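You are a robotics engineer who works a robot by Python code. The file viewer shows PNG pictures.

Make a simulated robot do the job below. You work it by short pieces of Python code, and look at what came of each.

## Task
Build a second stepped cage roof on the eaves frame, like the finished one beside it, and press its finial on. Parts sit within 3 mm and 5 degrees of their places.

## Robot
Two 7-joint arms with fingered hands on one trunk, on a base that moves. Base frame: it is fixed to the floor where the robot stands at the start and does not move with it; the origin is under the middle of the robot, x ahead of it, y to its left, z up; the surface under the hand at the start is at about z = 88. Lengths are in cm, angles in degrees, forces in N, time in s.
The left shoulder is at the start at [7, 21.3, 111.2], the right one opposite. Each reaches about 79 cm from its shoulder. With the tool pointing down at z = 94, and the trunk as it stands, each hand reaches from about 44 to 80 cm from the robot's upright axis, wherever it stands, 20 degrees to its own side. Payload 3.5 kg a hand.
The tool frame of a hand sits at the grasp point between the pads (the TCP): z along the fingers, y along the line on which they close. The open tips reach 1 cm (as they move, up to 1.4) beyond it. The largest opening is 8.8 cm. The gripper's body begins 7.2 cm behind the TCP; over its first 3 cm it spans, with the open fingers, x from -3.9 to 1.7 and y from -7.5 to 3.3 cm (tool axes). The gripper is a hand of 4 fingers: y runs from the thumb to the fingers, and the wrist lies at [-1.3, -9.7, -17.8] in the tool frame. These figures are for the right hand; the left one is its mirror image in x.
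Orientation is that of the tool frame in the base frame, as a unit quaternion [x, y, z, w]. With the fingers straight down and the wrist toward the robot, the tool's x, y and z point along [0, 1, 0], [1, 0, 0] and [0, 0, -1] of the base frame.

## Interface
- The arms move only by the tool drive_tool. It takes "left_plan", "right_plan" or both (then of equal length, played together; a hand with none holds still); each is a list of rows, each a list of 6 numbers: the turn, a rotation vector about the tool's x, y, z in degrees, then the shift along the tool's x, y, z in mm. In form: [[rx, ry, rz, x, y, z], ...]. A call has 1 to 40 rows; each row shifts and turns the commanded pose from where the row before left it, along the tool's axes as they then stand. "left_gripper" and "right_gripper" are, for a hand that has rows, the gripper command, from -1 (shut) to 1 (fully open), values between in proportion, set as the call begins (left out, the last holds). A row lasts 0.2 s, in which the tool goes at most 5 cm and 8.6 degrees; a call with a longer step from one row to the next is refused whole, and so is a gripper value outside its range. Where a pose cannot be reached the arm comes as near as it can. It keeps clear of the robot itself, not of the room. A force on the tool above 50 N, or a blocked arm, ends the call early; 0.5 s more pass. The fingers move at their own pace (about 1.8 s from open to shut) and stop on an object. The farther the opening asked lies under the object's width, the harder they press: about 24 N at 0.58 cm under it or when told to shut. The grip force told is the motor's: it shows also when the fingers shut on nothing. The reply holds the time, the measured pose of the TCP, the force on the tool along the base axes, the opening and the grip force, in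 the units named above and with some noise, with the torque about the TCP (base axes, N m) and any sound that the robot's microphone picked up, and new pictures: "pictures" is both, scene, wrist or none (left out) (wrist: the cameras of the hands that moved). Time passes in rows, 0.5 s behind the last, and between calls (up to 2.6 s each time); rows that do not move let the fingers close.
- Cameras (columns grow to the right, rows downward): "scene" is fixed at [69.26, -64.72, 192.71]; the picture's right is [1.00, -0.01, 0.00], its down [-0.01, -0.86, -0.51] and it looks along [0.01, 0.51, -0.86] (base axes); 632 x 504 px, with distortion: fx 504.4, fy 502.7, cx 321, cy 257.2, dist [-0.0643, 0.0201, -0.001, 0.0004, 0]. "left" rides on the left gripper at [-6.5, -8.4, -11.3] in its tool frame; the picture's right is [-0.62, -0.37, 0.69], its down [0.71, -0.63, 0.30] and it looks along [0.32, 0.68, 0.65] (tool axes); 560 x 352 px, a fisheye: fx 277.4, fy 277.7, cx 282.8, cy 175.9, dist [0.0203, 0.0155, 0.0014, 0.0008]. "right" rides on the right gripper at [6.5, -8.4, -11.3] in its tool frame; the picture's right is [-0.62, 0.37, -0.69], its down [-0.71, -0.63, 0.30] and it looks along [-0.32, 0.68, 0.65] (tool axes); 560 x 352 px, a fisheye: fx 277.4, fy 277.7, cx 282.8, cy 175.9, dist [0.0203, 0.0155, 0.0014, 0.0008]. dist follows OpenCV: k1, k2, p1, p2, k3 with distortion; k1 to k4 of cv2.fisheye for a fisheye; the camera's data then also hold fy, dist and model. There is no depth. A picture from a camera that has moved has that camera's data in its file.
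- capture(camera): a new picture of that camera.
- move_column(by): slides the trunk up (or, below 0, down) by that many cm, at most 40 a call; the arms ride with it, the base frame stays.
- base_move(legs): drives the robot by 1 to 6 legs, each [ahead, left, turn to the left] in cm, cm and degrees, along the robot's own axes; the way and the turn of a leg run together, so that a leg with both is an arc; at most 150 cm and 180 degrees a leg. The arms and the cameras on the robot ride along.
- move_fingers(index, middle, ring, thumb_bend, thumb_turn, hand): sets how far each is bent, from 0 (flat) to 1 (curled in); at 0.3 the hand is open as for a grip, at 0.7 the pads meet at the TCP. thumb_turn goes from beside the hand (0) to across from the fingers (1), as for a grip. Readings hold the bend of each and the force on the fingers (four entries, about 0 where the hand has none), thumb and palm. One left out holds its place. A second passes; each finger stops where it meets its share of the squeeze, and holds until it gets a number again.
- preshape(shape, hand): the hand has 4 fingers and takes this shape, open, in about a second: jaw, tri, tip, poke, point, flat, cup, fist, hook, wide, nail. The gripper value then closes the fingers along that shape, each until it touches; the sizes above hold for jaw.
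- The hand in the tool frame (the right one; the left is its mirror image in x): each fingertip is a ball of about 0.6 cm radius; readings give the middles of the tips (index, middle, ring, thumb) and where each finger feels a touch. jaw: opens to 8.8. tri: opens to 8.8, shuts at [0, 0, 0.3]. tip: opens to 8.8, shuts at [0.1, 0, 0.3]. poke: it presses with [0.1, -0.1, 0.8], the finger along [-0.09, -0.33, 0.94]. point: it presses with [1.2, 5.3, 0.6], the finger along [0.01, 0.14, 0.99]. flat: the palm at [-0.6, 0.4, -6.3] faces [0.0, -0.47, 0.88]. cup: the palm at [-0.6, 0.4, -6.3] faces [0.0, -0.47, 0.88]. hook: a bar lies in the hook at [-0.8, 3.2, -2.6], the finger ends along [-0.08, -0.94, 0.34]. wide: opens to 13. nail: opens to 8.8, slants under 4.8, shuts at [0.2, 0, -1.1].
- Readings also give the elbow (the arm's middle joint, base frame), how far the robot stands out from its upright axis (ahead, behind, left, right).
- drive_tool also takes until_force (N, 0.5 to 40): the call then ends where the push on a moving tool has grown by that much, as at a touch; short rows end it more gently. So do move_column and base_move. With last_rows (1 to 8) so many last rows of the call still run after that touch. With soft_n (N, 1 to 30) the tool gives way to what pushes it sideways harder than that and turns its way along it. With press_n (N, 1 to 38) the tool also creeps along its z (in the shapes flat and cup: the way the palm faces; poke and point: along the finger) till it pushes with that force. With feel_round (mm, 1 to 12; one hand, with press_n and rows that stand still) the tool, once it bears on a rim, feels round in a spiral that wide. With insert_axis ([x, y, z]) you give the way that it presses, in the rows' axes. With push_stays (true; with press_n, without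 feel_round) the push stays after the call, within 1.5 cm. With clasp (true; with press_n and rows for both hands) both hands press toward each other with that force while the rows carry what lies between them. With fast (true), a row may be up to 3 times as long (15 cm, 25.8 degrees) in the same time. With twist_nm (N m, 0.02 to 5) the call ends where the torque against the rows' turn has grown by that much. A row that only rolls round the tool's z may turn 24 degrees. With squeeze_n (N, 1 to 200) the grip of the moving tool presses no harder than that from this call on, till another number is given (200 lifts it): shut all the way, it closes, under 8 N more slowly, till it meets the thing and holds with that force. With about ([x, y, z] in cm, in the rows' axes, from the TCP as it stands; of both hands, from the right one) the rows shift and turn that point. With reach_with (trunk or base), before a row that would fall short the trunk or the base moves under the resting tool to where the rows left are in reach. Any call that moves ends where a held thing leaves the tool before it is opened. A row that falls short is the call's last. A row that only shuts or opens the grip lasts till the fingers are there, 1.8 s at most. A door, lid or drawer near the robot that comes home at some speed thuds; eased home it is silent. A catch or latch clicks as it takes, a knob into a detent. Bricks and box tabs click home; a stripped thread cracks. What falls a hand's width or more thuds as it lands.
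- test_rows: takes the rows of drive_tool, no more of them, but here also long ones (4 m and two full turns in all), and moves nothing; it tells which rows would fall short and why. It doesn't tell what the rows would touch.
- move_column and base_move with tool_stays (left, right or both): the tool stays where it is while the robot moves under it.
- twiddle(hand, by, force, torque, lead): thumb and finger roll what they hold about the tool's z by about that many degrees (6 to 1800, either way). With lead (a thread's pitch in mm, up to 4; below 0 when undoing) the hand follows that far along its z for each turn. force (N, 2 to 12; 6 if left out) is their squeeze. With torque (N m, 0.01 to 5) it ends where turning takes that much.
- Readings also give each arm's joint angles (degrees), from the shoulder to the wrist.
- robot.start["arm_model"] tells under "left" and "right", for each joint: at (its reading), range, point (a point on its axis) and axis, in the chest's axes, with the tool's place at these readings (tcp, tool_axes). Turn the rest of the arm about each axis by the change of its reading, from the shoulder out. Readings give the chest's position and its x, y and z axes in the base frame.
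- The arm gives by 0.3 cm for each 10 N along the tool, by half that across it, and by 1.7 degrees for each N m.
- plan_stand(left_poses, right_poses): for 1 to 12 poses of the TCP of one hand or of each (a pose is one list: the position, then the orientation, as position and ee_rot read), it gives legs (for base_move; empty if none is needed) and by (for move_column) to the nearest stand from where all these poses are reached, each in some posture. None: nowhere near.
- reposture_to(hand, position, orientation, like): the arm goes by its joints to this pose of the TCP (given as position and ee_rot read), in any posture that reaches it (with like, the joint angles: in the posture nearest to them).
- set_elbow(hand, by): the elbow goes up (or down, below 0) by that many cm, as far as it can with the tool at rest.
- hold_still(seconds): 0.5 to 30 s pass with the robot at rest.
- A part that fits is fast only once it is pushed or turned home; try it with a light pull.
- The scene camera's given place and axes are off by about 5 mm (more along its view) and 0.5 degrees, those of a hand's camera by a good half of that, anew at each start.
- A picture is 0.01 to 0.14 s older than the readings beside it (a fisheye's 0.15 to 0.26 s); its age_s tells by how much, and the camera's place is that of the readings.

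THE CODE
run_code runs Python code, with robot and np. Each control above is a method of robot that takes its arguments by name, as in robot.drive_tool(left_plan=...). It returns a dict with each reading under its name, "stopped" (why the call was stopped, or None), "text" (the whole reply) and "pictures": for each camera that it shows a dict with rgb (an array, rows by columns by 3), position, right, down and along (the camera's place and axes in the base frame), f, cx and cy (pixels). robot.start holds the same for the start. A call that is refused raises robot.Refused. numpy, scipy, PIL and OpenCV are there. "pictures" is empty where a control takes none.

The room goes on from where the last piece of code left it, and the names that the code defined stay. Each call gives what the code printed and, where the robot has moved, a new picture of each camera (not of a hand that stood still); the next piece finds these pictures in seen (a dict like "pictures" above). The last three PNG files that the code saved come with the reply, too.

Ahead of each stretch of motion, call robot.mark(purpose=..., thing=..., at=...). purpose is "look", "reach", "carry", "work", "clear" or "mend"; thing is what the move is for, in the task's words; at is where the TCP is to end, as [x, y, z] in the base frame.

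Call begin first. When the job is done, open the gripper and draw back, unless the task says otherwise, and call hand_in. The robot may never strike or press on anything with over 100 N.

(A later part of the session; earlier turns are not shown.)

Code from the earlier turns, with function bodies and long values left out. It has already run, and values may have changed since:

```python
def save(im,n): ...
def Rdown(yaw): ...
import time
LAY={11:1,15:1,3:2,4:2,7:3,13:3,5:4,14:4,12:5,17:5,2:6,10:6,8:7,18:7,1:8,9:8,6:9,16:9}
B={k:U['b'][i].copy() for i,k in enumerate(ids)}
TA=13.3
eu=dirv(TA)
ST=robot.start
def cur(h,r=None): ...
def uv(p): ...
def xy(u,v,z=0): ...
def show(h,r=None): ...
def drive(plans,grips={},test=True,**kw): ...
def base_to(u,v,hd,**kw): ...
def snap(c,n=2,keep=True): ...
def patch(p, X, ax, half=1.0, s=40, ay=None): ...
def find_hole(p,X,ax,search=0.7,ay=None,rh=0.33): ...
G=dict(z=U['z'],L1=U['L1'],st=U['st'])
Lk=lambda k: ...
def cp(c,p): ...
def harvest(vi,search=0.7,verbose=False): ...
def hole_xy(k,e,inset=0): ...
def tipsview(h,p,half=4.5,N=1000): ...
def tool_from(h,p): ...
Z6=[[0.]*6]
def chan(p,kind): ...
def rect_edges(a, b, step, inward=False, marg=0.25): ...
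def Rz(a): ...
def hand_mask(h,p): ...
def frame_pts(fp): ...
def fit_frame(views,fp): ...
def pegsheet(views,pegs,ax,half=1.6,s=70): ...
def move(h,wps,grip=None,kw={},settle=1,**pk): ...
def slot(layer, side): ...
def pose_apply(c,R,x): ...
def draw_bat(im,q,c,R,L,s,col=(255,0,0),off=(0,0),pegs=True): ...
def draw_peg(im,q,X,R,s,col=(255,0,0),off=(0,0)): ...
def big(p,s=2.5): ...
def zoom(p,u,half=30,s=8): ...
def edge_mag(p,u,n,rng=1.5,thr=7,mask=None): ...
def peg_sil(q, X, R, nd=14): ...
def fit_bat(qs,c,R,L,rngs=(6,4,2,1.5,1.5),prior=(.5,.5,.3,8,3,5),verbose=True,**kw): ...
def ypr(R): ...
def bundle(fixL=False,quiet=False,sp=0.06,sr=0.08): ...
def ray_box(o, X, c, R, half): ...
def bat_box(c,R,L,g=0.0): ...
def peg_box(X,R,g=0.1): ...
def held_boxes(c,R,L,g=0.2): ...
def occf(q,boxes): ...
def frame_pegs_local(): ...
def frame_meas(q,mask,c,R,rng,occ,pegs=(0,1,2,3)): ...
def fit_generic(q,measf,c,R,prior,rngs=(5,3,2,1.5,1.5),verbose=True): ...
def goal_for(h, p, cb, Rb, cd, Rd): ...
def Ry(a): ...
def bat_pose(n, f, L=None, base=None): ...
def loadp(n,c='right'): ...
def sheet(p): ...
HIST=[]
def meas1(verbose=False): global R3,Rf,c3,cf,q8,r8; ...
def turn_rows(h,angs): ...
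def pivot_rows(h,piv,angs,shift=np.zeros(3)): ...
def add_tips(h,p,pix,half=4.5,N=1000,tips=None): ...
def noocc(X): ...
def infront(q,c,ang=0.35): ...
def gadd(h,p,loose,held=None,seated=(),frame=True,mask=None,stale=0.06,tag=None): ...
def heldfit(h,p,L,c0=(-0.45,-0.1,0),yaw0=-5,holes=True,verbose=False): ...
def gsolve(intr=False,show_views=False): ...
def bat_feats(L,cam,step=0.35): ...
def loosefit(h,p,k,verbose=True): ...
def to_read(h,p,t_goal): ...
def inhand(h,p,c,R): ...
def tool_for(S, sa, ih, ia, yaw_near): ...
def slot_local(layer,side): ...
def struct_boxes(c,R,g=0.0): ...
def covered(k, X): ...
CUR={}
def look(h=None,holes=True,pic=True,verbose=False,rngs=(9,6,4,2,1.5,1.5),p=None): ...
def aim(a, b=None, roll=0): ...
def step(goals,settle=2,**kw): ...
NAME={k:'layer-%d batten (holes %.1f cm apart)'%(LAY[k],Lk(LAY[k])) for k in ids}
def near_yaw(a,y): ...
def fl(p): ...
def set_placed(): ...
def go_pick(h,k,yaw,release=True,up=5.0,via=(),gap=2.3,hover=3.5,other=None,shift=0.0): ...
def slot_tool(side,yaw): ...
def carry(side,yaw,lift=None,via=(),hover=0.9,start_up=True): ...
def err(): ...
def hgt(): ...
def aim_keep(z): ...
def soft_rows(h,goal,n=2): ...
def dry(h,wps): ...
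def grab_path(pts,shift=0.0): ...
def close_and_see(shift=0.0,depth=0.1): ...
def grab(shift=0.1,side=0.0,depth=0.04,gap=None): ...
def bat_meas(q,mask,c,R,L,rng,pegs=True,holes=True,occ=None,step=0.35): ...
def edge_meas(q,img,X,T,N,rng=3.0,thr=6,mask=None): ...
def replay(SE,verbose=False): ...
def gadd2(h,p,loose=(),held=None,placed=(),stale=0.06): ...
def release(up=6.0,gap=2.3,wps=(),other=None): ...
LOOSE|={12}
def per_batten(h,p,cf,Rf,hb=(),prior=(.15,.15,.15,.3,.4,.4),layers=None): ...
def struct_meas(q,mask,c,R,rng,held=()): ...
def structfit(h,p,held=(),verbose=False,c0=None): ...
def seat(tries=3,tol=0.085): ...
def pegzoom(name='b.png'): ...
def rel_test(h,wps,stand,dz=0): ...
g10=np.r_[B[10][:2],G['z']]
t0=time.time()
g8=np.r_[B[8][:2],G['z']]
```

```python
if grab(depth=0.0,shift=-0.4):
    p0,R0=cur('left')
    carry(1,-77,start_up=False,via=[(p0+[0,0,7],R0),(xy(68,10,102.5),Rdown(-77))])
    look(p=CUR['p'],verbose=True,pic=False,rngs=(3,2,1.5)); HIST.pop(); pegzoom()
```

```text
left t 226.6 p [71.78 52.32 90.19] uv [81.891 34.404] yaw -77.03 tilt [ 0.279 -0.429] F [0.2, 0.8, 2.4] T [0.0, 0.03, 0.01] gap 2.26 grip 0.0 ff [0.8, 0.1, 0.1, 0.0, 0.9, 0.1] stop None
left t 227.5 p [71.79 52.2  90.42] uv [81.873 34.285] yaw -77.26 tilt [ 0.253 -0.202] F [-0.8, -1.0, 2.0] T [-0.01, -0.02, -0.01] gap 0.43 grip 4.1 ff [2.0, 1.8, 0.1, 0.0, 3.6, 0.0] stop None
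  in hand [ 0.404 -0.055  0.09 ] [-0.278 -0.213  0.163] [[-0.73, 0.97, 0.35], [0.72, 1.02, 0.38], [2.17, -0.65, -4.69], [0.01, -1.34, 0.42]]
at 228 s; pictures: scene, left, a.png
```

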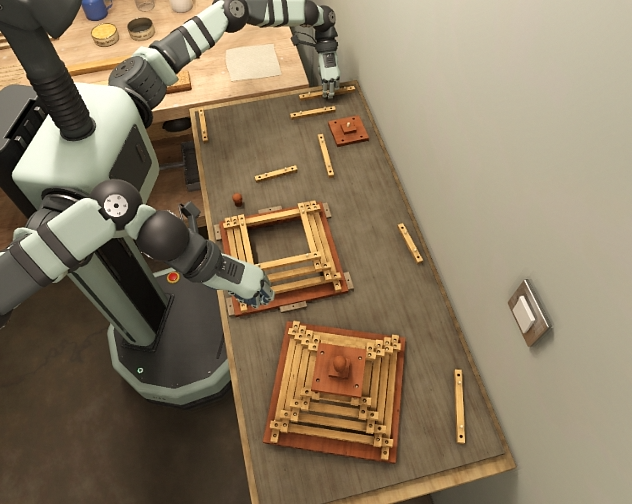

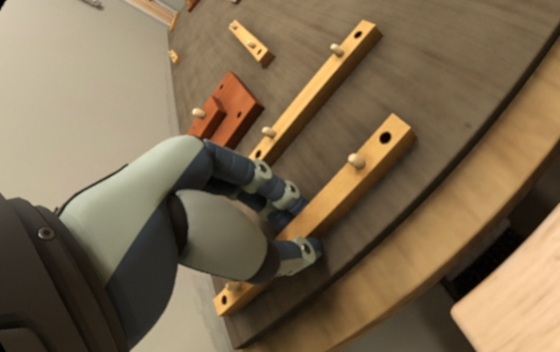

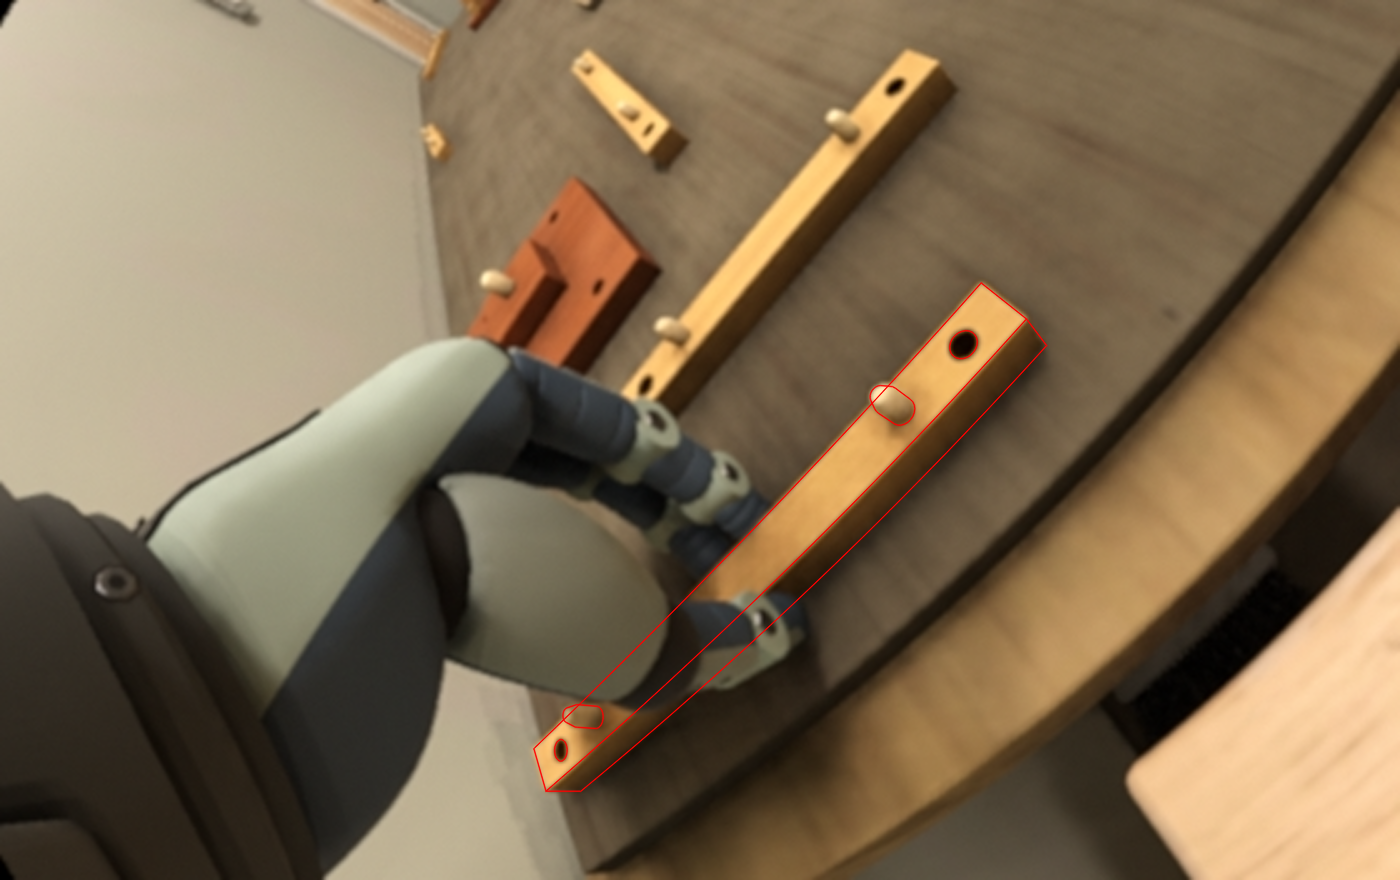

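```python
drive({'left':Z6},test=False)
p0,R0=cur('left')
if ST['left_grasp_force']>7:
    carry(1,-77,start_up=False,via=[(p0+[0,0,7],R0),(xy(68,10,102.5),Rdown(-77))])
    look(p=CUR['p'],verbose=True,pic=False,rngs=(3,2,1.5)); HIST.pop(); pegzoom()
```

```text
left t 228.2 p [71.75 52.22 90.39] uv [81.839 34.313] yaw -77.26 tilt [ 0.139 -0.215] F [0.5, 0.3, 4.1] T [-0.06, 0.02, 0.02] gap 0.51 grip 10.0 ff [10.7, 4.4, 0.0, 0.0, 10.9, 0.1] stop None
left t 233.7 p [58.26  2.52 99.14] uv [ 57.277 -10.95 ] yaw -76.67 tilt [ 0.066 -0.569] F [0.0, 0.6, 0.1] T [0.01, 0.03, -0.01] gap 0.45 grip 9.9 ff [6.8, 4.6, 0.0, 0.1, 11.5, 0.0] stop None
  in hand [ 0.489 -0.056  0.089] [-2.462 -0.532  0.933] | ends(along,across,height) + [ 0.04  -0.179  0.727] - [0.049 0.334 0.798] roll 1.0 | roof off [0.114 0.14  0.071]
   k0:n15 0.06/0.07 k1:n28 -0.04/0.06 k2:n21 0.04/0.05 k3:n10 -0.04/0.04 k4:n1 -1.79/1.79 k5:n4 0.06/0.13 k6:n14 0.14/0.21
   x [ 0.     0.     0.     0.005  0.003 -0.003] sd [0.005 0.011 0.016 0.271 0.123 0.088]
   k0:n185 -0.04/0.31 k1:n131 -0.06/0.28 k3:n53 0.13/0.15 k6:n17 -0.04/0.20 k7:n71 -0.16/0.20 k8:n60 -0.32/0.46
   x [ 0.144  0.064  0.046 -0.169 -0.229  0.068] sd [0.004 0.006 0.006 0.031 0.034 0.02 ]
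   k0:n27 -0.04/0.08 k1:n32 -0.05/0.09 k3:n15 0.07/0.10 k6:n4 -0.51/0.51 k8:n18 -0.17/0.18
   x [-0.001  0.047  0.025 -0.008 -0.008  0.002] sd [0.004 0.006 0.007 0.026 0.027 0.023]
  in hand [ 0.489 -0.056  0.089] [-2.465 -0.529  0.938] | ends(along,across,height) + [ 0.04  -0.179  0.727] - [0.049 0.335 0.799] roll 1.0 | roof off [0.114 0.14  0.071]
at 234 s; pictures: scene, left, a.png, b.png
```

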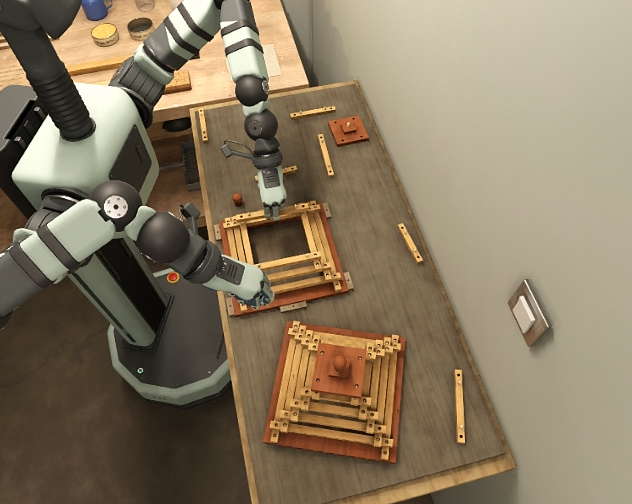

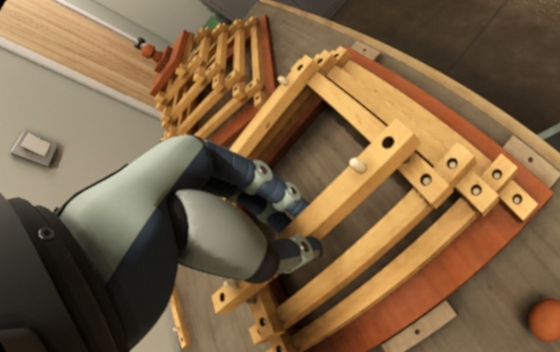

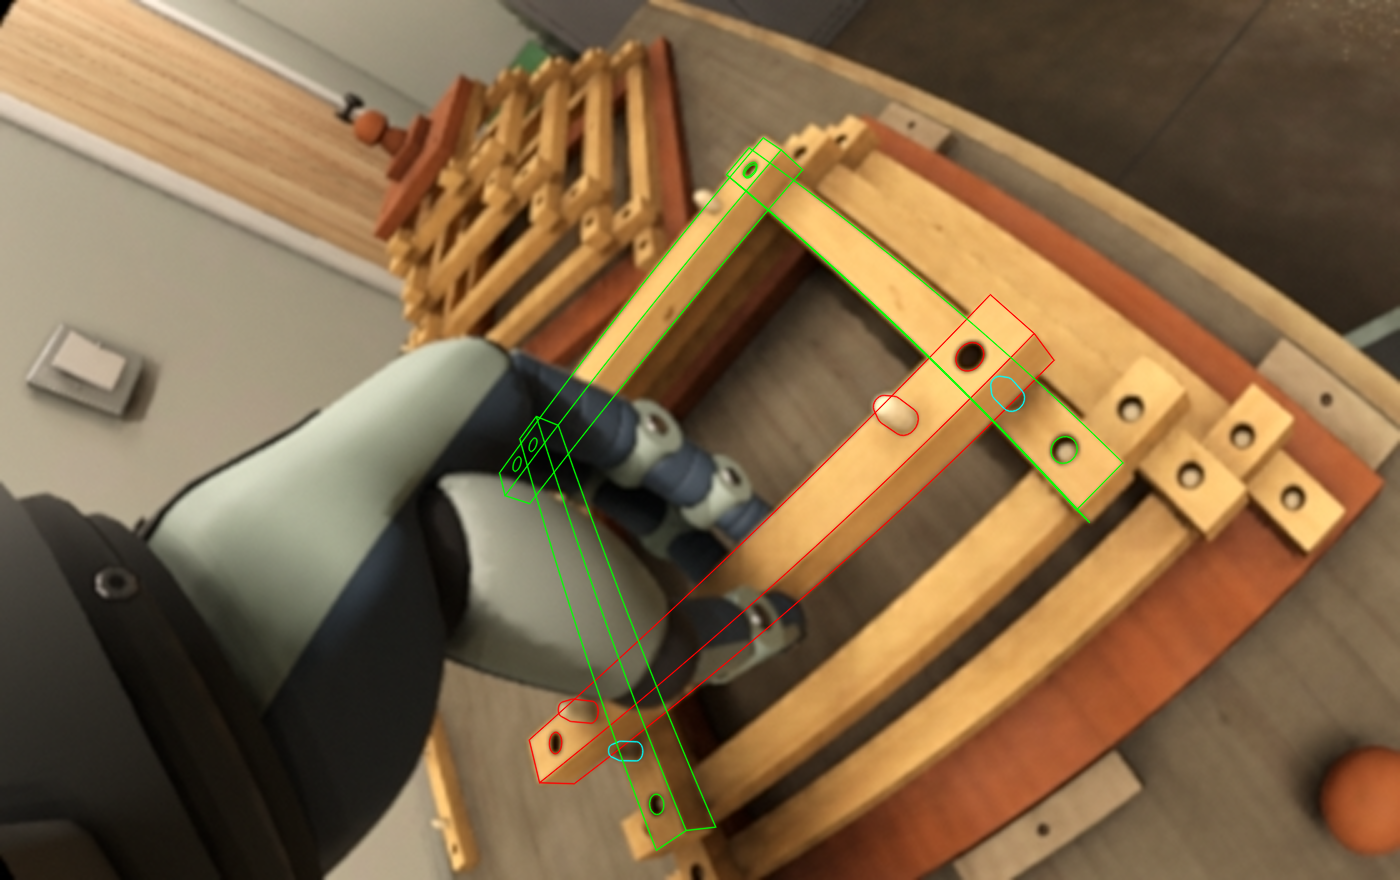

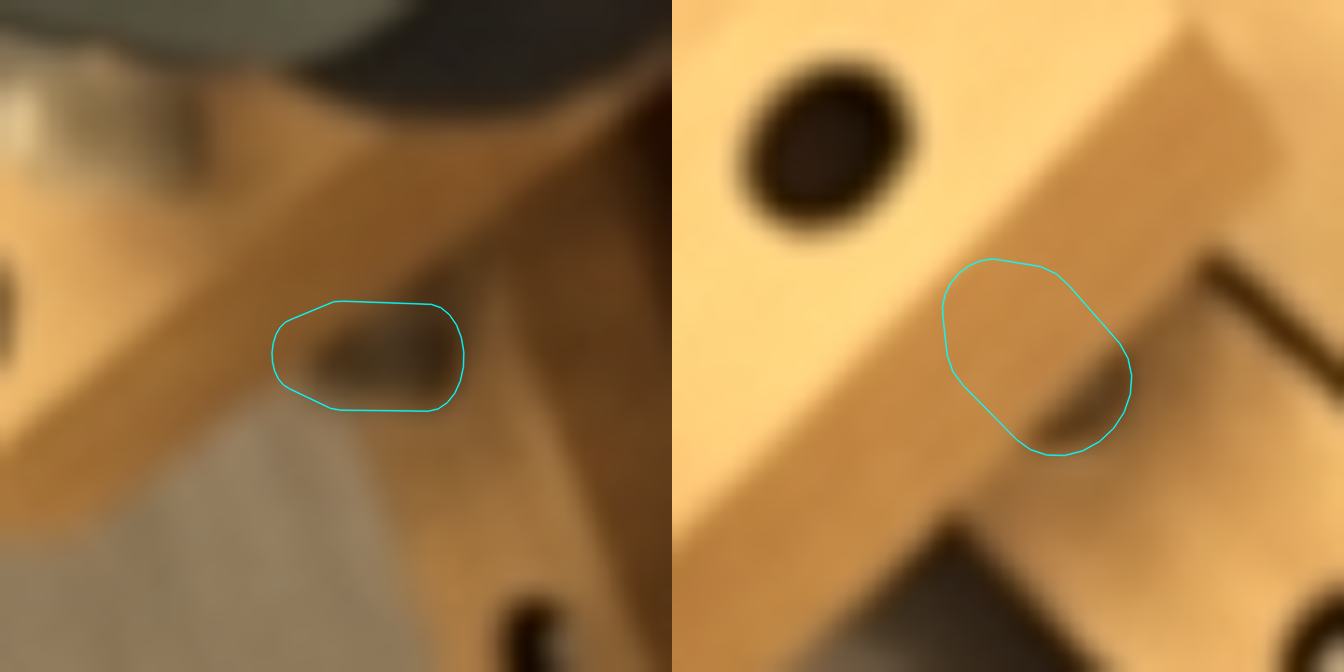

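```python
if seat():
    set_placed(); go_pick('left',8,11,up=5,via=[(xy(68,2,102),Rdown(-30))])
```

```text
left t 234.3 p [58.25  2.27 98.58] uv [ 57.21  -11.191] yaw -74.94 tilt [-0.084 -0.242] F [0.1, -0.6, 0.2] T [0.01, 0.0, -0.03] gap 0.45 grip 9.5 ff [6.8, 4.8, 0.0, 0.1, 11.5, 0.0] stop None
  in hand [ 0.494 -0.045  0.106] [-2.42  -0.576  1.012] | ends(along,across,height) + [0.139 0.053 0.384] - [0.139 0.2   0.38 ] roll 1.0 | roof off [ 0.005 -0.12   0.005]
left t 235.0 p [58.14  2.18 98.53] uv [ 57.082 -11.254] yaw -74.49 tilt [ 0.031 -0.227] F [0.6, -0.4, -0.4] T [-0.01, 0.03, -0.01] gap 0.45 grip 10.0 ff [6.8, 4.6, 0.0, 0.0, 11.4, 0.0] stop None
  in hand [ 0.495 -0.043  0.109] [-2.41  -0.6    1.036] | ends(along,across,height) + [0.141 0.067 0.155] - [ 0.141 -0.013  0.143] roll 1.2 | roof off [-0.143 -0.148  0.035]
left t 235.8 p [58.01  2.14 98.57] uv [ 56.946 -11.263] yaw -74.49 tilt [ 0.031 -0.227] F [-0.1, 0.0, 0.2] T [0.02, -0.02, 0.01] gap 0.45 grip 10.2 ff [6.8, 4.7, 0.0, 0.1, 11.5, 0.0] stop None
  in hand [ 0.487 -0.057  0.089] [-2.473 -0.508  0.919] | ends(along,across,height) + [-0.018 -0.055  0.201] - [-0.018 -0.117  0.211] roll 1.0 | roof off [-0.168 -0.001  0.012]
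left t 237.8 p [58.13  2.23 97.48] uv [ 57.084 -11.203] yaw -74.94 tilt [ 0.03  -0.227] F [1.0, -0.8, 0.5] T [0.0, 0.0, -0.03] gap 0.49 grip 10.7 ff [7.1, 4.8, 0.0, 0.1, 11.4, 0.0] stop stopped in row 7 (left hand): the force on the tool changed by as much as was asked; the commanded pose now lies on the row's line, as far along as the tool got
  in hand [ 0.52  -0.042  0.105] [-2.334 -0.374  0.696] | ends(along,across,height) + [-0.018  0.013 -0.931] - [-0.018  0.042 -0.876] roll 0.8 | roof off [-0.046 -0.112  0.033]
SEATED
left t 239.3 p [58.11  2.23 97.48] uv [ 57.064 -11.198] yaw -74.94 tilt [ 0.03  -0.227] F [0.7, -0.3, -0.4] T [0.01, -0.01, 0.03] gap 2.31 grip 0.1 ff [0.0, 0.1, 0.1, 0.0, 0.0, 0.1] stop None
left t 243.7 p [71.21 27.84 93.73] uv [75.705 10.711] yaw 10.39 tilt [0. 0.] F [0.3, -0.2, 0.4] T [0.01, -0.02, 0.02] gap 2.3 grip 0.0 ff [0.0, 0.1, 0.1, 0.0, 0.0, 0.0] stop None
loose 8 [71.377 27.912 90.355] [-79.669   0.037   0.101] was [ 71.327  27.878 -79.608]
at 244 s; pictures: scene, left, a.png
```

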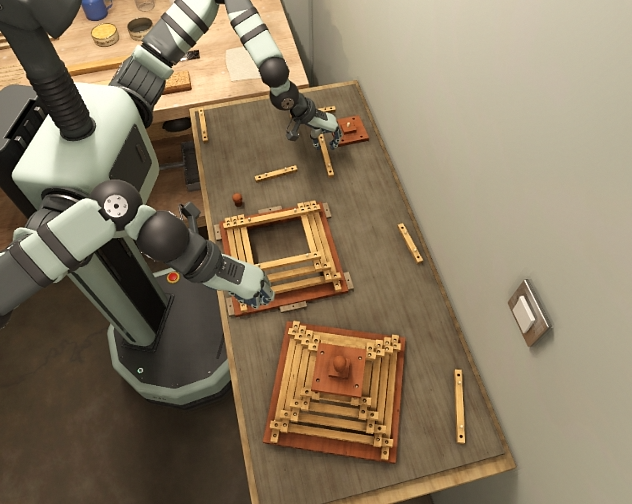

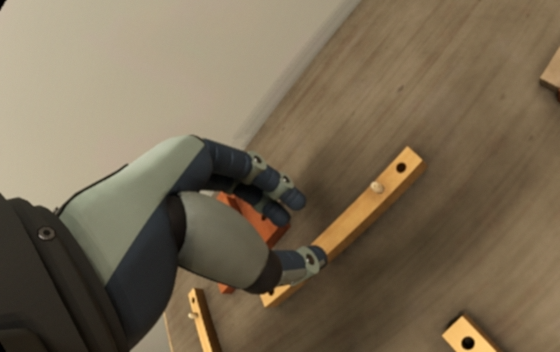

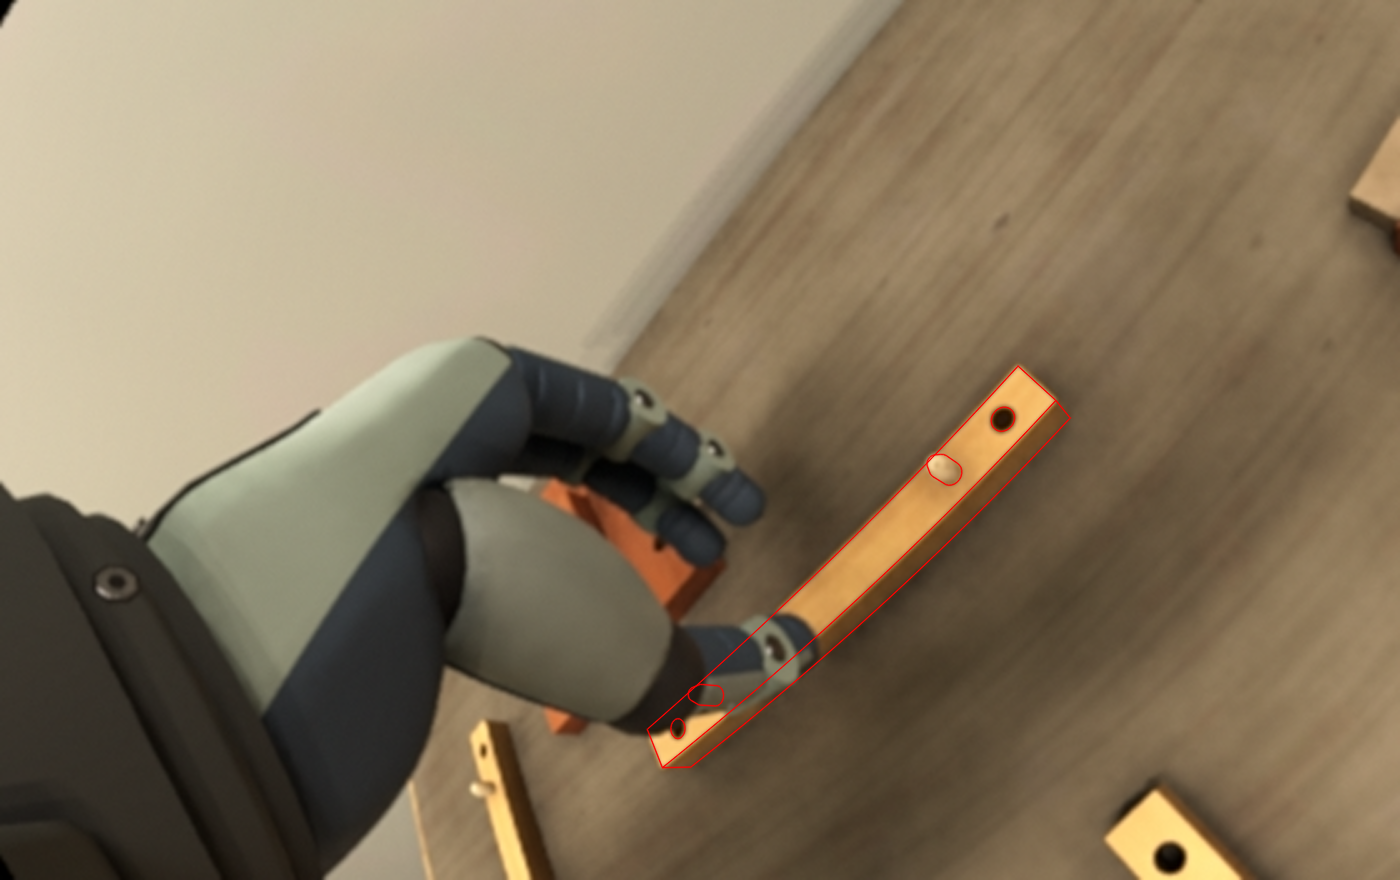

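```python
def close_and_see(shift=0.0,depth=0.1):
    h=CUR['h']; k=CUR['k']
    drive({h:Z6*2},{h:-1},squeeze_n=10,test=False)
    p=snap(h,keep=False); HIST.append(p)
    c,R=heldfit(h,p,Lk(LAY[k]),c0=(-shift,0,0.05),yaw0=0); CUR['in']=inhand(h,p,c,R); print('  in hand',*CUR['in'],ST[h+'_fingertips'])
    im=big(p); draw_bat(im,cp(h,p),c,R,Lk(LAY[k]),2.5); save(im,'a.png'); LOOSE.discard(k)
    f=np.array(ST[h+'_fingertips']); w=(f[0,1]+f[1,1])/2-f[3,1]
    if ST[h+'_grasp_force']<7 and 1.9<w<2.9: drive({h:Z6},test=False)
    return ST[h+'_grasp_force']>6 and 1.9<w<2.9
if grab(depth=0.0,shift=-0.7):
    p0,R0=cur('left')
    carry(1,13,start_up=False,via=[(p0+[0,0,8],R0),(xy(69,-4,103.5),Rdown(13))])
    look(p=CUR['p'],verbose=True,pic=False,rngs=(3,2,1.5)); HIST.pop(); pegzoom()
```

```text
left t 245.6 p [71.43 27.15 90.23] uv [75.76   9.989] yaw 10.39 tilt [0. 0.] F [0.3, 0.5, 0.6] T [0.01, 0.02, 0.0] gap 2.3 grip 0.0 ff [0.0, 0.0, 0.1, 0.1, 1.0, 0.0] stop None
left t 246.9 p [71.38 27.16 90.25] uv [75.714 10.011] yaw 10.39 tilt [0. 0.] F [-0.5, -0.4, 0.7] T [-0.02, 0.0, 0.02] gap 0.73 grip 10.1 ff [6.3, 4.5, 0.1, 0.0, 10.9, 0.0] stop None
  in hand [ 0.805 -0.068  0.069] [-2.019  0.017 -0.055] [[-0.81, 0.84, 0.41], [0.69, 1.04, 0.25], [2.12, -0.53, -4.92], [0.05, -1.25, 0.3]]
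left t 251.3 p [ 65.58  -3.18 100.54] uv [ 63.09  -18.181] yaw 15.11 tilt [ 0.182 -0.139] F [0.1, 0.3, 0.5] T [0.02, -0.01, 0.02] gap 0.69 grip 10.2 ff [5.6, 4.6, 0.0, 0.0, 10.5, 0.0] stop None
  in hand [0.883 0.03  0.083] [-2.302 -0.842  1.807] | ends(along,across,height) + [-0.066 -0.199  1.018] - [-0.064 -0.219  0.821] roll 1.8 | roof off [-0.148  0.144  0.098]
   k0:n9 0.05/0.05 k1:n24 0.01/0.04 k2:n13 0.35/0.35 k3:n10 -0.08/0.08 k4:n1 -1.83/1.83 k5:n4 -0.01/0.14 k6:n11 0.18/0.22
   x [ 0.    -0.001 -0.001  0.004 -0.011  0.008] sd [0.006 0.015 0.021 0.348 0.161 0.118]
   k0:n98 0.52/0.52 k1:n47 0.06/0.13 k3:n23 0.10/0.23 k6:n10 0.27/0.85 k7:n27 0.58/0.58 k8:n36 -0.27/0.32
   x [-0.103  0.136  0.129 -0.35  -0.064 -0.214] sd [0.012 0.005 0.009 0.046 0.055 0.038]
   k0:n31 0.01/0.11 k1:n9 0.05/0.05 k6:n12 0.08/0.41
   x [-0.01   0.037 -0.03  -0.028  0.009 -0.072] sd [0.015 0.005 0.008 0.028 0.03  0.044]
  in hand [0.884 0.031 0.084] [-2.295 -0.854  1.811] | ends(along,across,height) + [-0.065 -0.199  1.018] - [-0.064 -0.22   0.818] roll 1.8 | roof off [-0.148  0.144  0.098]
at 251 s; pictures: scene, left, a.png, b.png
```

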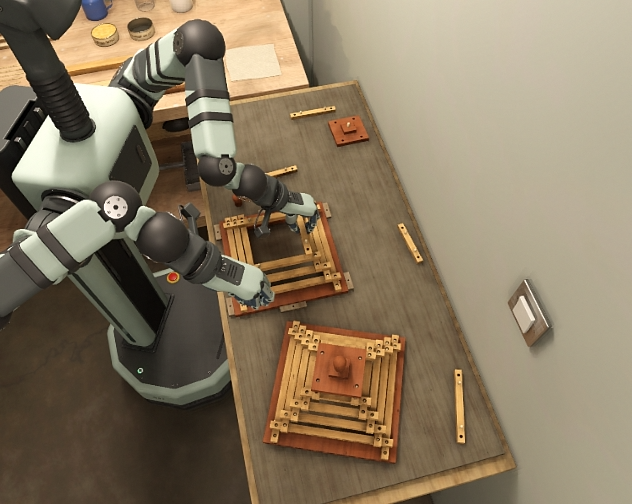

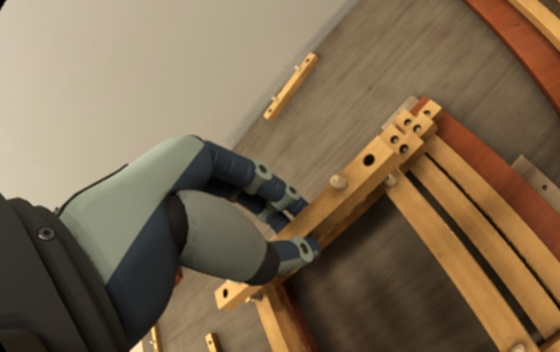

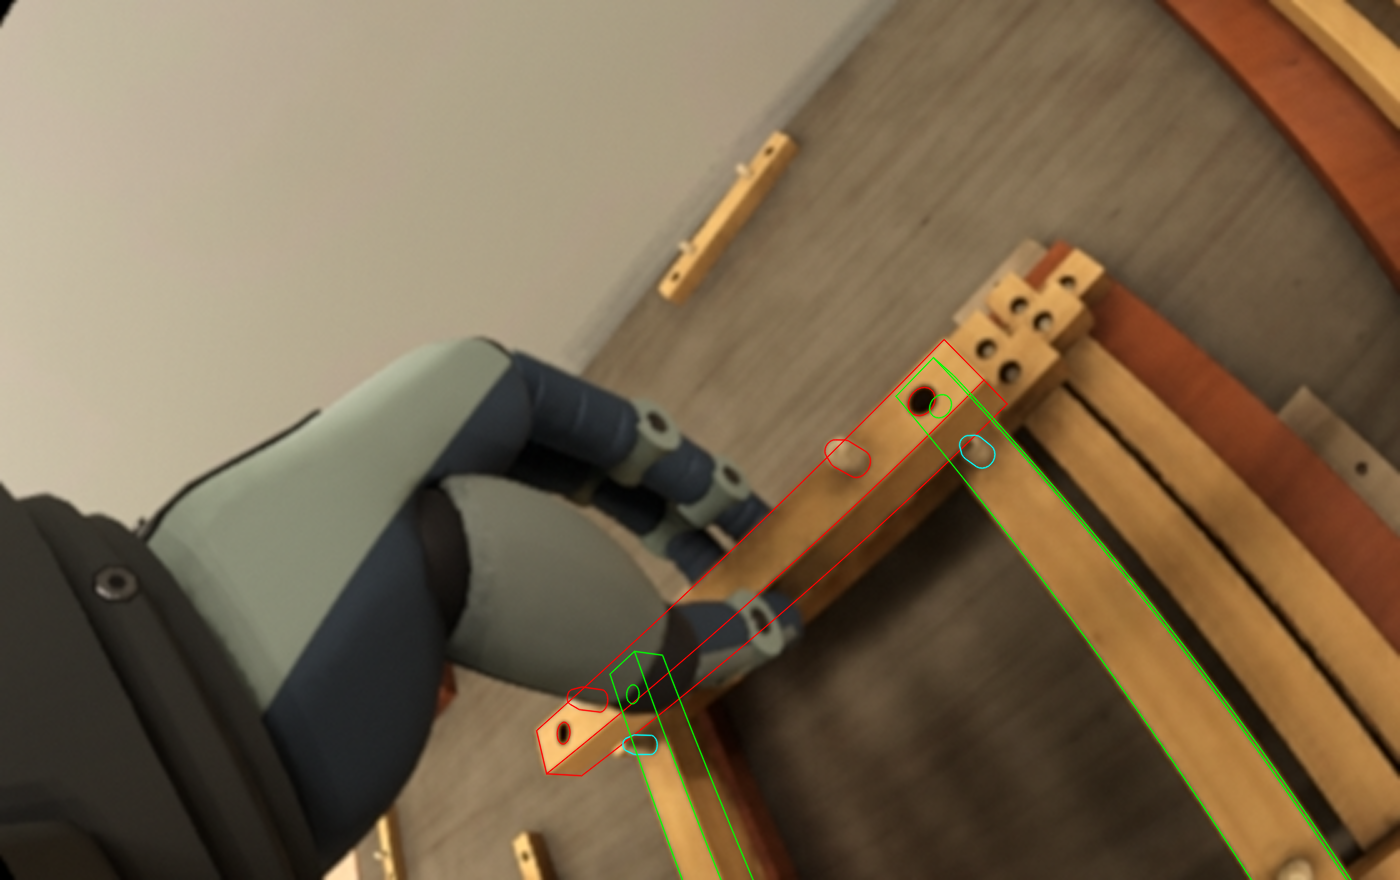

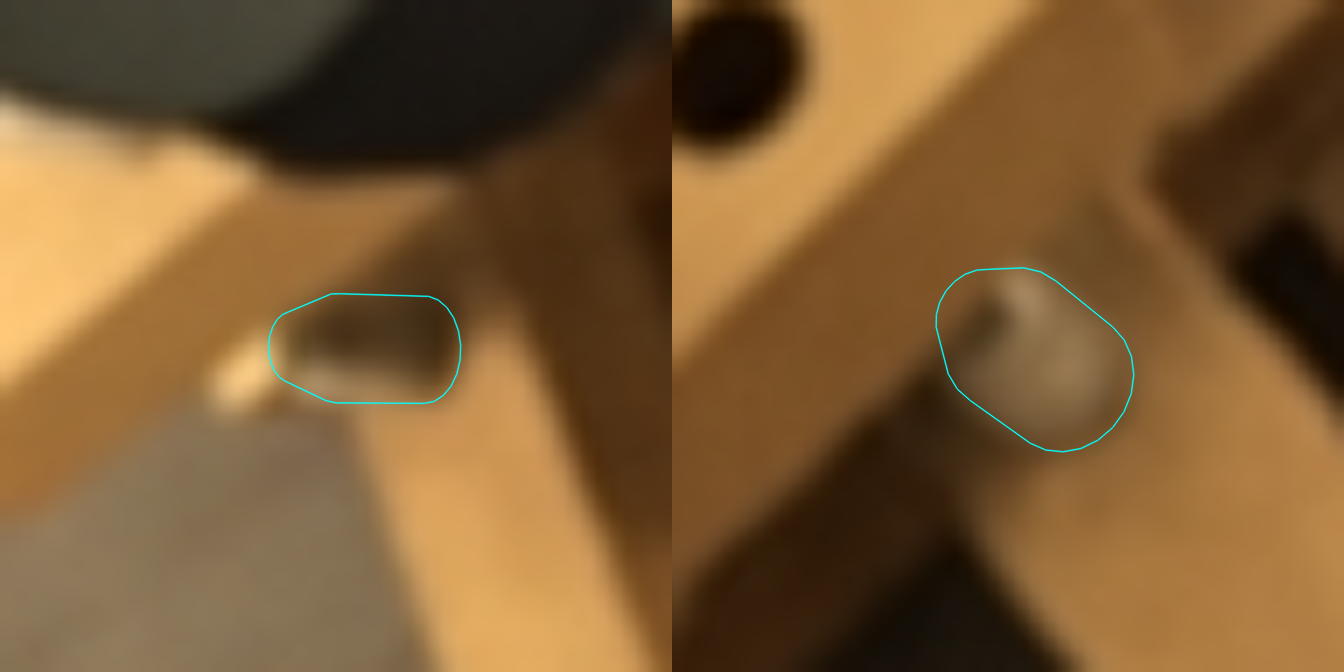

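```python
import inspect
ok=seat()
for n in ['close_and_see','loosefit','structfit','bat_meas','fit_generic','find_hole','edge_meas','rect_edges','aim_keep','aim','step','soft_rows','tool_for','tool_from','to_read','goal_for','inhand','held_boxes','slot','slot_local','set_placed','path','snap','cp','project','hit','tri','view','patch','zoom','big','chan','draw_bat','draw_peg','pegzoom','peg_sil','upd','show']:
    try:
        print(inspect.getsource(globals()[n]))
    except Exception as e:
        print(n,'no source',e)
```

```text
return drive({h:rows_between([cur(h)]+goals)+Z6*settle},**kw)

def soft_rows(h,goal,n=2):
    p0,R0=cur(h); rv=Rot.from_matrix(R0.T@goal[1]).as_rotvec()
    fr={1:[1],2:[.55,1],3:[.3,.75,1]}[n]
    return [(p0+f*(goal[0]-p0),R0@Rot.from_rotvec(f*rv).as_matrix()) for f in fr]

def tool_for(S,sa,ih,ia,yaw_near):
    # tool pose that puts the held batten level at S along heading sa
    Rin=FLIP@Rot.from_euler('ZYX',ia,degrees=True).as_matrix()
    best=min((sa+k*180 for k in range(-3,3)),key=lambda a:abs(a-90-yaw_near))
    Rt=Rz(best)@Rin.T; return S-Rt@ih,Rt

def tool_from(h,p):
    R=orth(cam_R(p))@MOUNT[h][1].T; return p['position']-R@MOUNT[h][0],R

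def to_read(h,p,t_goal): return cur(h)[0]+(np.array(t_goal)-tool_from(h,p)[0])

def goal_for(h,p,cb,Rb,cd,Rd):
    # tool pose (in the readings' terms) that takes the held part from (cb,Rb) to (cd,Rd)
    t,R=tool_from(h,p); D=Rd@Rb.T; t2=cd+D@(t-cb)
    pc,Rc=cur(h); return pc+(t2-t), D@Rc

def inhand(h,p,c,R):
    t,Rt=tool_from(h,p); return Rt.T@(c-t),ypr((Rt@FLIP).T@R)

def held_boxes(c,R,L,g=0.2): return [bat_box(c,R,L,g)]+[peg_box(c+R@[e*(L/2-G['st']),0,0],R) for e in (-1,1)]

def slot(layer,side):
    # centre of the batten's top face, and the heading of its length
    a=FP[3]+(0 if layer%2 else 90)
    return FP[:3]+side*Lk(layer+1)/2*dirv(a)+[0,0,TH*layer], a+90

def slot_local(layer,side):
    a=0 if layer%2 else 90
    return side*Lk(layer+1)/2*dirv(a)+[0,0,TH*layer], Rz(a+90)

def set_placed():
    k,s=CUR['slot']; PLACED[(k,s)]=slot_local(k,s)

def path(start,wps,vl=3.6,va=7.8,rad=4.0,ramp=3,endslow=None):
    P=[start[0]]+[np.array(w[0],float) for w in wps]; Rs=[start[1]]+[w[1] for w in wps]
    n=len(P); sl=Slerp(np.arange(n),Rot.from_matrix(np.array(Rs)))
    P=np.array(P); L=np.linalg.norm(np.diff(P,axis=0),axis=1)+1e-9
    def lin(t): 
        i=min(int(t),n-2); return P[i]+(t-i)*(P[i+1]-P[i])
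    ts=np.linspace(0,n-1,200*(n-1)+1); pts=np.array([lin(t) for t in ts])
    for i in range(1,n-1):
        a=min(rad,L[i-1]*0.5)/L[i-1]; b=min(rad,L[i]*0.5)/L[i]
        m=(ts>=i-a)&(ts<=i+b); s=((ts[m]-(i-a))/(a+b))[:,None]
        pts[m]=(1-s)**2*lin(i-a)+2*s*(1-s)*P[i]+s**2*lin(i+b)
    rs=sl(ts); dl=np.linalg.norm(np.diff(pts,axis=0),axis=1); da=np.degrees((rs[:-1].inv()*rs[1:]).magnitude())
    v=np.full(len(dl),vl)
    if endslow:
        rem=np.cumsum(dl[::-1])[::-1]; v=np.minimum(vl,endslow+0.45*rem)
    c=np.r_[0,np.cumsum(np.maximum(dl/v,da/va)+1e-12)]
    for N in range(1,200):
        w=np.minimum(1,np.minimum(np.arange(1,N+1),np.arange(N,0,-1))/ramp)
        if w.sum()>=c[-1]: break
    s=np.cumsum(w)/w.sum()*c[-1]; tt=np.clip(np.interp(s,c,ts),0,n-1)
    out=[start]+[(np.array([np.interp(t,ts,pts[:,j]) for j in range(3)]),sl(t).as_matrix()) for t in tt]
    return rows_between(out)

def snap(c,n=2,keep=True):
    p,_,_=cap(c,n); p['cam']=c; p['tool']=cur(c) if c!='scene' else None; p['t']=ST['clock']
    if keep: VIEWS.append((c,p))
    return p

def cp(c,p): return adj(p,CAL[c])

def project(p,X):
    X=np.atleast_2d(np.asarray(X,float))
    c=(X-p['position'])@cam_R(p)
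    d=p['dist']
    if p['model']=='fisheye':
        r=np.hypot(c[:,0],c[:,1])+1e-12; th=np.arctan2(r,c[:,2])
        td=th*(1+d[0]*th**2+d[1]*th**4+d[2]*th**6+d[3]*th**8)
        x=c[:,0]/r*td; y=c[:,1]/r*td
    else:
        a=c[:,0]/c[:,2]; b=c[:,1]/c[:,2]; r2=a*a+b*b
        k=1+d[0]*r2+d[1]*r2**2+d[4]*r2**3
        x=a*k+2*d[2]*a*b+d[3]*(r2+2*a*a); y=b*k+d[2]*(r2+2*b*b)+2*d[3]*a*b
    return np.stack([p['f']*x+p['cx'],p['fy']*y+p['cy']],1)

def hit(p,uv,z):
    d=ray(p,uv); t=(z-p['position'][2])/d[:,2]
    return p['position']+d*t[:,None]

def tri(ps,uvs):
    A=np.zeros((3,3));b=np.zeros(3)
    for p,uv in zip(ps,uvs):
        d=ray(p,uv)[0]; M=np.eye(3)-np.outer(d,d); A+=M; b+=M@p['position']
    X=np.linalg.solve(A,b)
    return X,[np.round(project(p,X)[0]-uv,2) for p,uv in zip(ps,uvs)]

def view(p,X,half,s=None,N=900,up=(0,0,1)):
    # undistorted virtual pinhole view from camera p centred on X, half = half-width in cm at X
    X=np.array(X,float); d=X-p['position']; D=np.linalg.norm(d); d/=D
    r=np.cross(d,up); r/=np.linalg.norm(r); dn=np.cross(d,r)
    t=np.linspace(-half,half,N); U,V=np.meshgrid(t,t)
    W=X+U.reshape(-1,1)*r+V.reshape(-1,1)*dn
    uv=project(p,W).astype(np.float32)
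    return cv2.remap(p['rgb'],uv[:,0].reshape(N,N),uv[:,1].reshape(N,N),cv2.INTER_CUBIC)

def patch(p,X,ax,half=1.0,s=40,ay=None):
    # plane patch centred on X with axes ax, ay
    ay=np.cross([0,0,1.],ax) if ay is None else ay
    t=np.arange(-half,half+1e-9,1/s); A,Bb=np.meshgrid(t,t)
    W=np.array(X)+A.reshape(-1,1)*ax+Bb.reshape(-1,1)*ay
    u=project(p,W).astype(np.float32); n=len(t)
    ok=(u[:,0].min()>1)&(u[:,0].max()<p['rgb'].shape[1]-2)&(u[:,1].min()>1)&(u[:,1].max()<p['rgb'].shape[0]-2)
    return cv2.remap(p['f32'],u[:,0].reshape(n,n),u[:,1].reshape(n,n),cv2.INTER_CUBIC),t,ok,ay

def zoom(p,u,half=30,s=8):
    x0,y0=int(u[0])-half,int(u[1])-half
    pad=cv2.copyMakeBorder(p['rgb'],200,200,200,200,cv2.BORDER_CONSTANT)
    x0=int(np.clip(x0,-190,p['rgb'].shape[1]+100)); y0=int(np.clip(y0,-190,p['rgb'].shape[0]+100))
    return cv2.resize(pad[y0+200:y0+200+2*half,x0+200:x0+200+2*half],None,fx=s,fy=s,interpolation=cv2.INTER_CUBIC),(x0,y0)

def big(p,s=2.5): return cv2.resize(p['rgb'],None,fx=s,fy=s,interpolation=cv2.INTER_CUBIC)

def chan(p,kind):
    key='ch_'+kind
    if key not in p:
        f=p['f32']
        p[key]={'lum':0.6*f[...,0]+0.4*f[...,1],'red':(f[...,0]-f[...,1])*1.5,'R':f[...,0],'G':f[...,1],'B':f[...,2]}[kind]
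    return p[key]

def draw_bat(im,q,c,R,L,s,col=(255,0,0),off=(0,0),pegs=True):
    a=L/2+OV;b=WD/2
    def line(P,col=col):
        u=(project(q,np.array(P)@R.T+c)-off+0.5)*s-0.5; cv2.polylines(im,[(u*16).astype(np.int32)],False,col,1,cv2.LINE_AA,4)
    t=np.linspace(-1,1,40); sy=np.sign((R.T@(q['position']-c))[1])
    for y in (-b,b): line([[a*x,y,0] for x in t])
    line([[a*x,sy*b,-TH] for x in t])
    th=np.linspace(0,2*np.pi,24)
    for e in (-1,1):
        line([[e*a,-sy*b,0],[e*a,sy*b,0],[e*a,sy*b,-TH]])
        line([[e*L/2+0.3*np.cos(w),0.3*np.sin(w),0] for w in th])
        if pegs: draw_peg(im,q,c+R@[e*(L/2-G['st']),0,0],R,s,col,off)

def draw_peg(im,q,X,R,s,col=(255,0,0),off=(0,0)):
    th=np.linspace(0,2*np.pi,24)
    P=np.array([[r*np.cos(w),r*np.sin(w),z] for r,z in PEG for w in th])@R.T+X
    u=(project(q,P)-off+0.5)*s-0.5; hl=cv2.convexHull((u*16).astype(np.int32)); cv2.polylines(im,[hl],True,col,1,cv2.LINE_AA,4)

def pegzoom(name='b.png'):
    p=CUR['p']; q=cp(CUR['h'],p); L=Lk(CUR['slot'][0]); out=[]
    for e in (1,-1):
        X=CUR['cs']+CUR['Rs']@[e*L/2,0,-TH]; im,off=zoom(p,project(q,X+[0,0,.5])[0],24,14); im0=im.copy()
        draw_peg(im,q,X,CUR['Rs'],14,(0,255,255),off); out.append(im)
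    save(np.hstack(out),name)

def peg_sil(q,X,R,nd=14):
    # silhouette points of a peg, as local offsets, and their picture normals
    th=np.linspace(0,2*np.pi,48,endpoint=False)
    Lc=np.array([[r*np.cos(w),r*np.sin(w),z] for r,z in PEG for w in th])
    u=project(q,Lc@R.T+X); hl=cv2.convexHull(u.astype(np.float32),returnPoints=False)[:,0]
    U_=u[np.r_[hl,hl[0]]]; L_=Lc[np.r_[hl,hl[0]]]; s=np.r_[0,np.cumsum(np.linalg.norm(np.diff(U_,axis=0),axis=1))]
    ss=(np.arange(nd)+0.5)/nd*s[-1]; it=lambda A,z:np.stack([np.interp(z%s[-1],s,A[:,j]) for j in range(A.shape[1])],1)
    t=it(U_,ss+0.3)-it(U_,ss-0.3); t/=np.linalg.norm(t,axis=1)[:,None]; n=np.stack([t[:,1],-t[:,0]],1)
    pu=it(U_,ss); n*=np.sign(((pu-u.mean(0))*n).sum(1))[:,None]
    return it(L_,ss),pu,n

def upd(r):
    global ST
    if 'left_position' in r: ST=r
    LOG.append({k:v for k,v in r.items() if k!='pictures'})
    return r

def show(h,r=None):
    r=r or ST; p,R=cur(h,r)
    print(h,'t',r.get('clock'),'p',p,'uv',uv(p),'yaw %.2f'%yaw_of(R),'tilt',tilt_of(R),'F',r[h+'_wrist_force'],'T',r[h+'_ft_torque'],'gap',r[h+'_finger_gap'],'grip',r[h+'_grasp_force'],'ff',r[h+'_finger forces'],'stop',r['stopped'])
at 254 s; pictures: scene, left, a.png
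```

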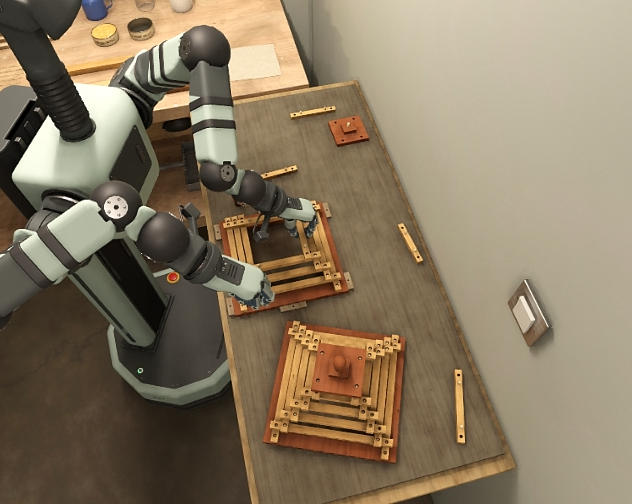

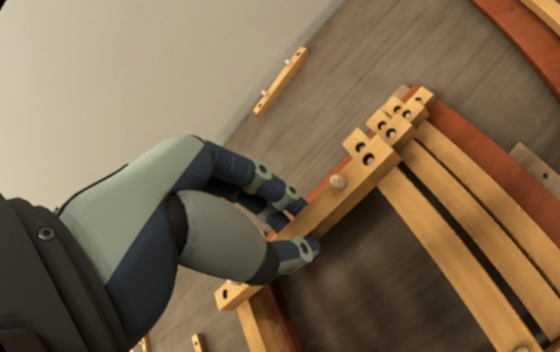

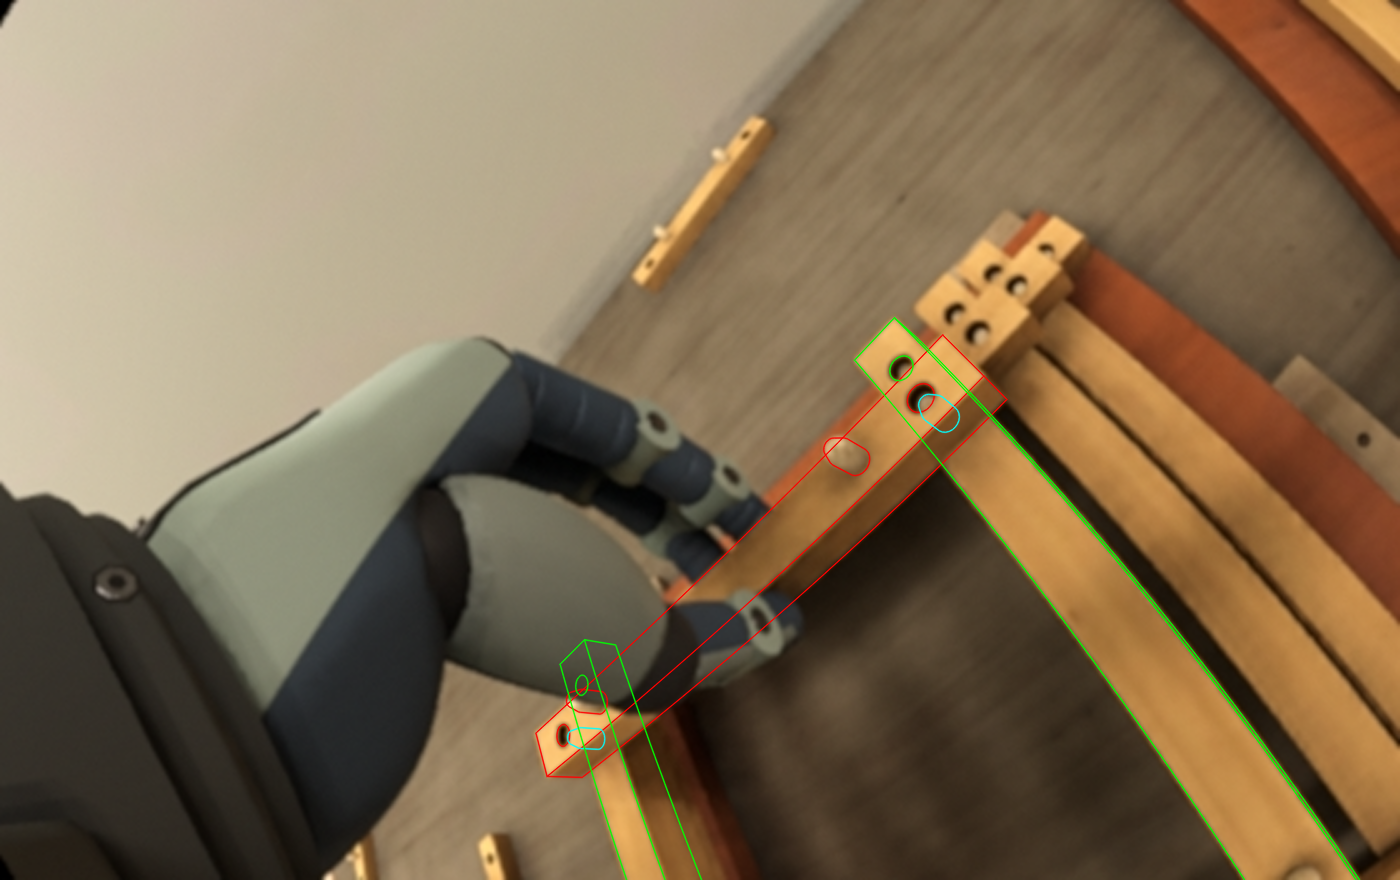

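```python
print(ok, CUR['ends']); show('left')
```

```text
True [array([-0.002, -0.043, -0.939]), array([-0.002, -0.015, -0.955])]
left t 253.8 p [65.36 -3.19 98.53] uv [ 62.873 -18.14 ] yaw 14.63 tilt [-0.148 -0.755] F [1.0, -1.1, 1.1] T [-0.05, -0.03, 0.0] gap 0.68 grip 10.4 ff [6.5, 4.8, 0.1, 0.0, 10.0, 0.1] stop None
at 254 s; pictures: none, as the robot has not moved
```

```python
print(CUR['in'])
set_placed()
print(dry('left',[(cur('left')[0]+[0,0,5],cur('left')[1]),(np.r_[B[9][:2],99.3],Rdown(-77)),(np.r_[B[9][:2],90.2],Rdown(-77))]))
go_pick('left',9,-77,release=True,up=5.0,shift=-1.4)
```

```text
(array([ 0.836, -0.04 , -0.031]), array([-2.012, -0.452,  0.626]))
every row is in reach
left t 255.2 p [65.31 -3.24 98.52] uv [ 62.813 -18.178] yaw 14.54 tilt [-0.239 -0.684] F [-0.7, 0.3, -0.5] T [-0.03, 0.0, -0.02] gap 2.16 grip 0.0 ff [0.0, 0.0, 0.1, 0.0, 0.0, 0.1] stop None
left t 260.3 p [66.41 44.11 93.7 ] uv [74.776 27.649] yaw -76.45 tilt [-0.127  0.1  ] F [0.5, 0.0, -0.4] T [0.02, 0.0, 0.0] gap 2.21 grip 0.2 ff [0.0, 0.0, 0.0, 0.0, 0.0, 0.1] stop None
loose 9 [67.908 44.174 90.336] [12.928  0.099 -0.054] was [67.84  44.441 12.999]
at 260 s; pictures: scene, left, a.png
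```

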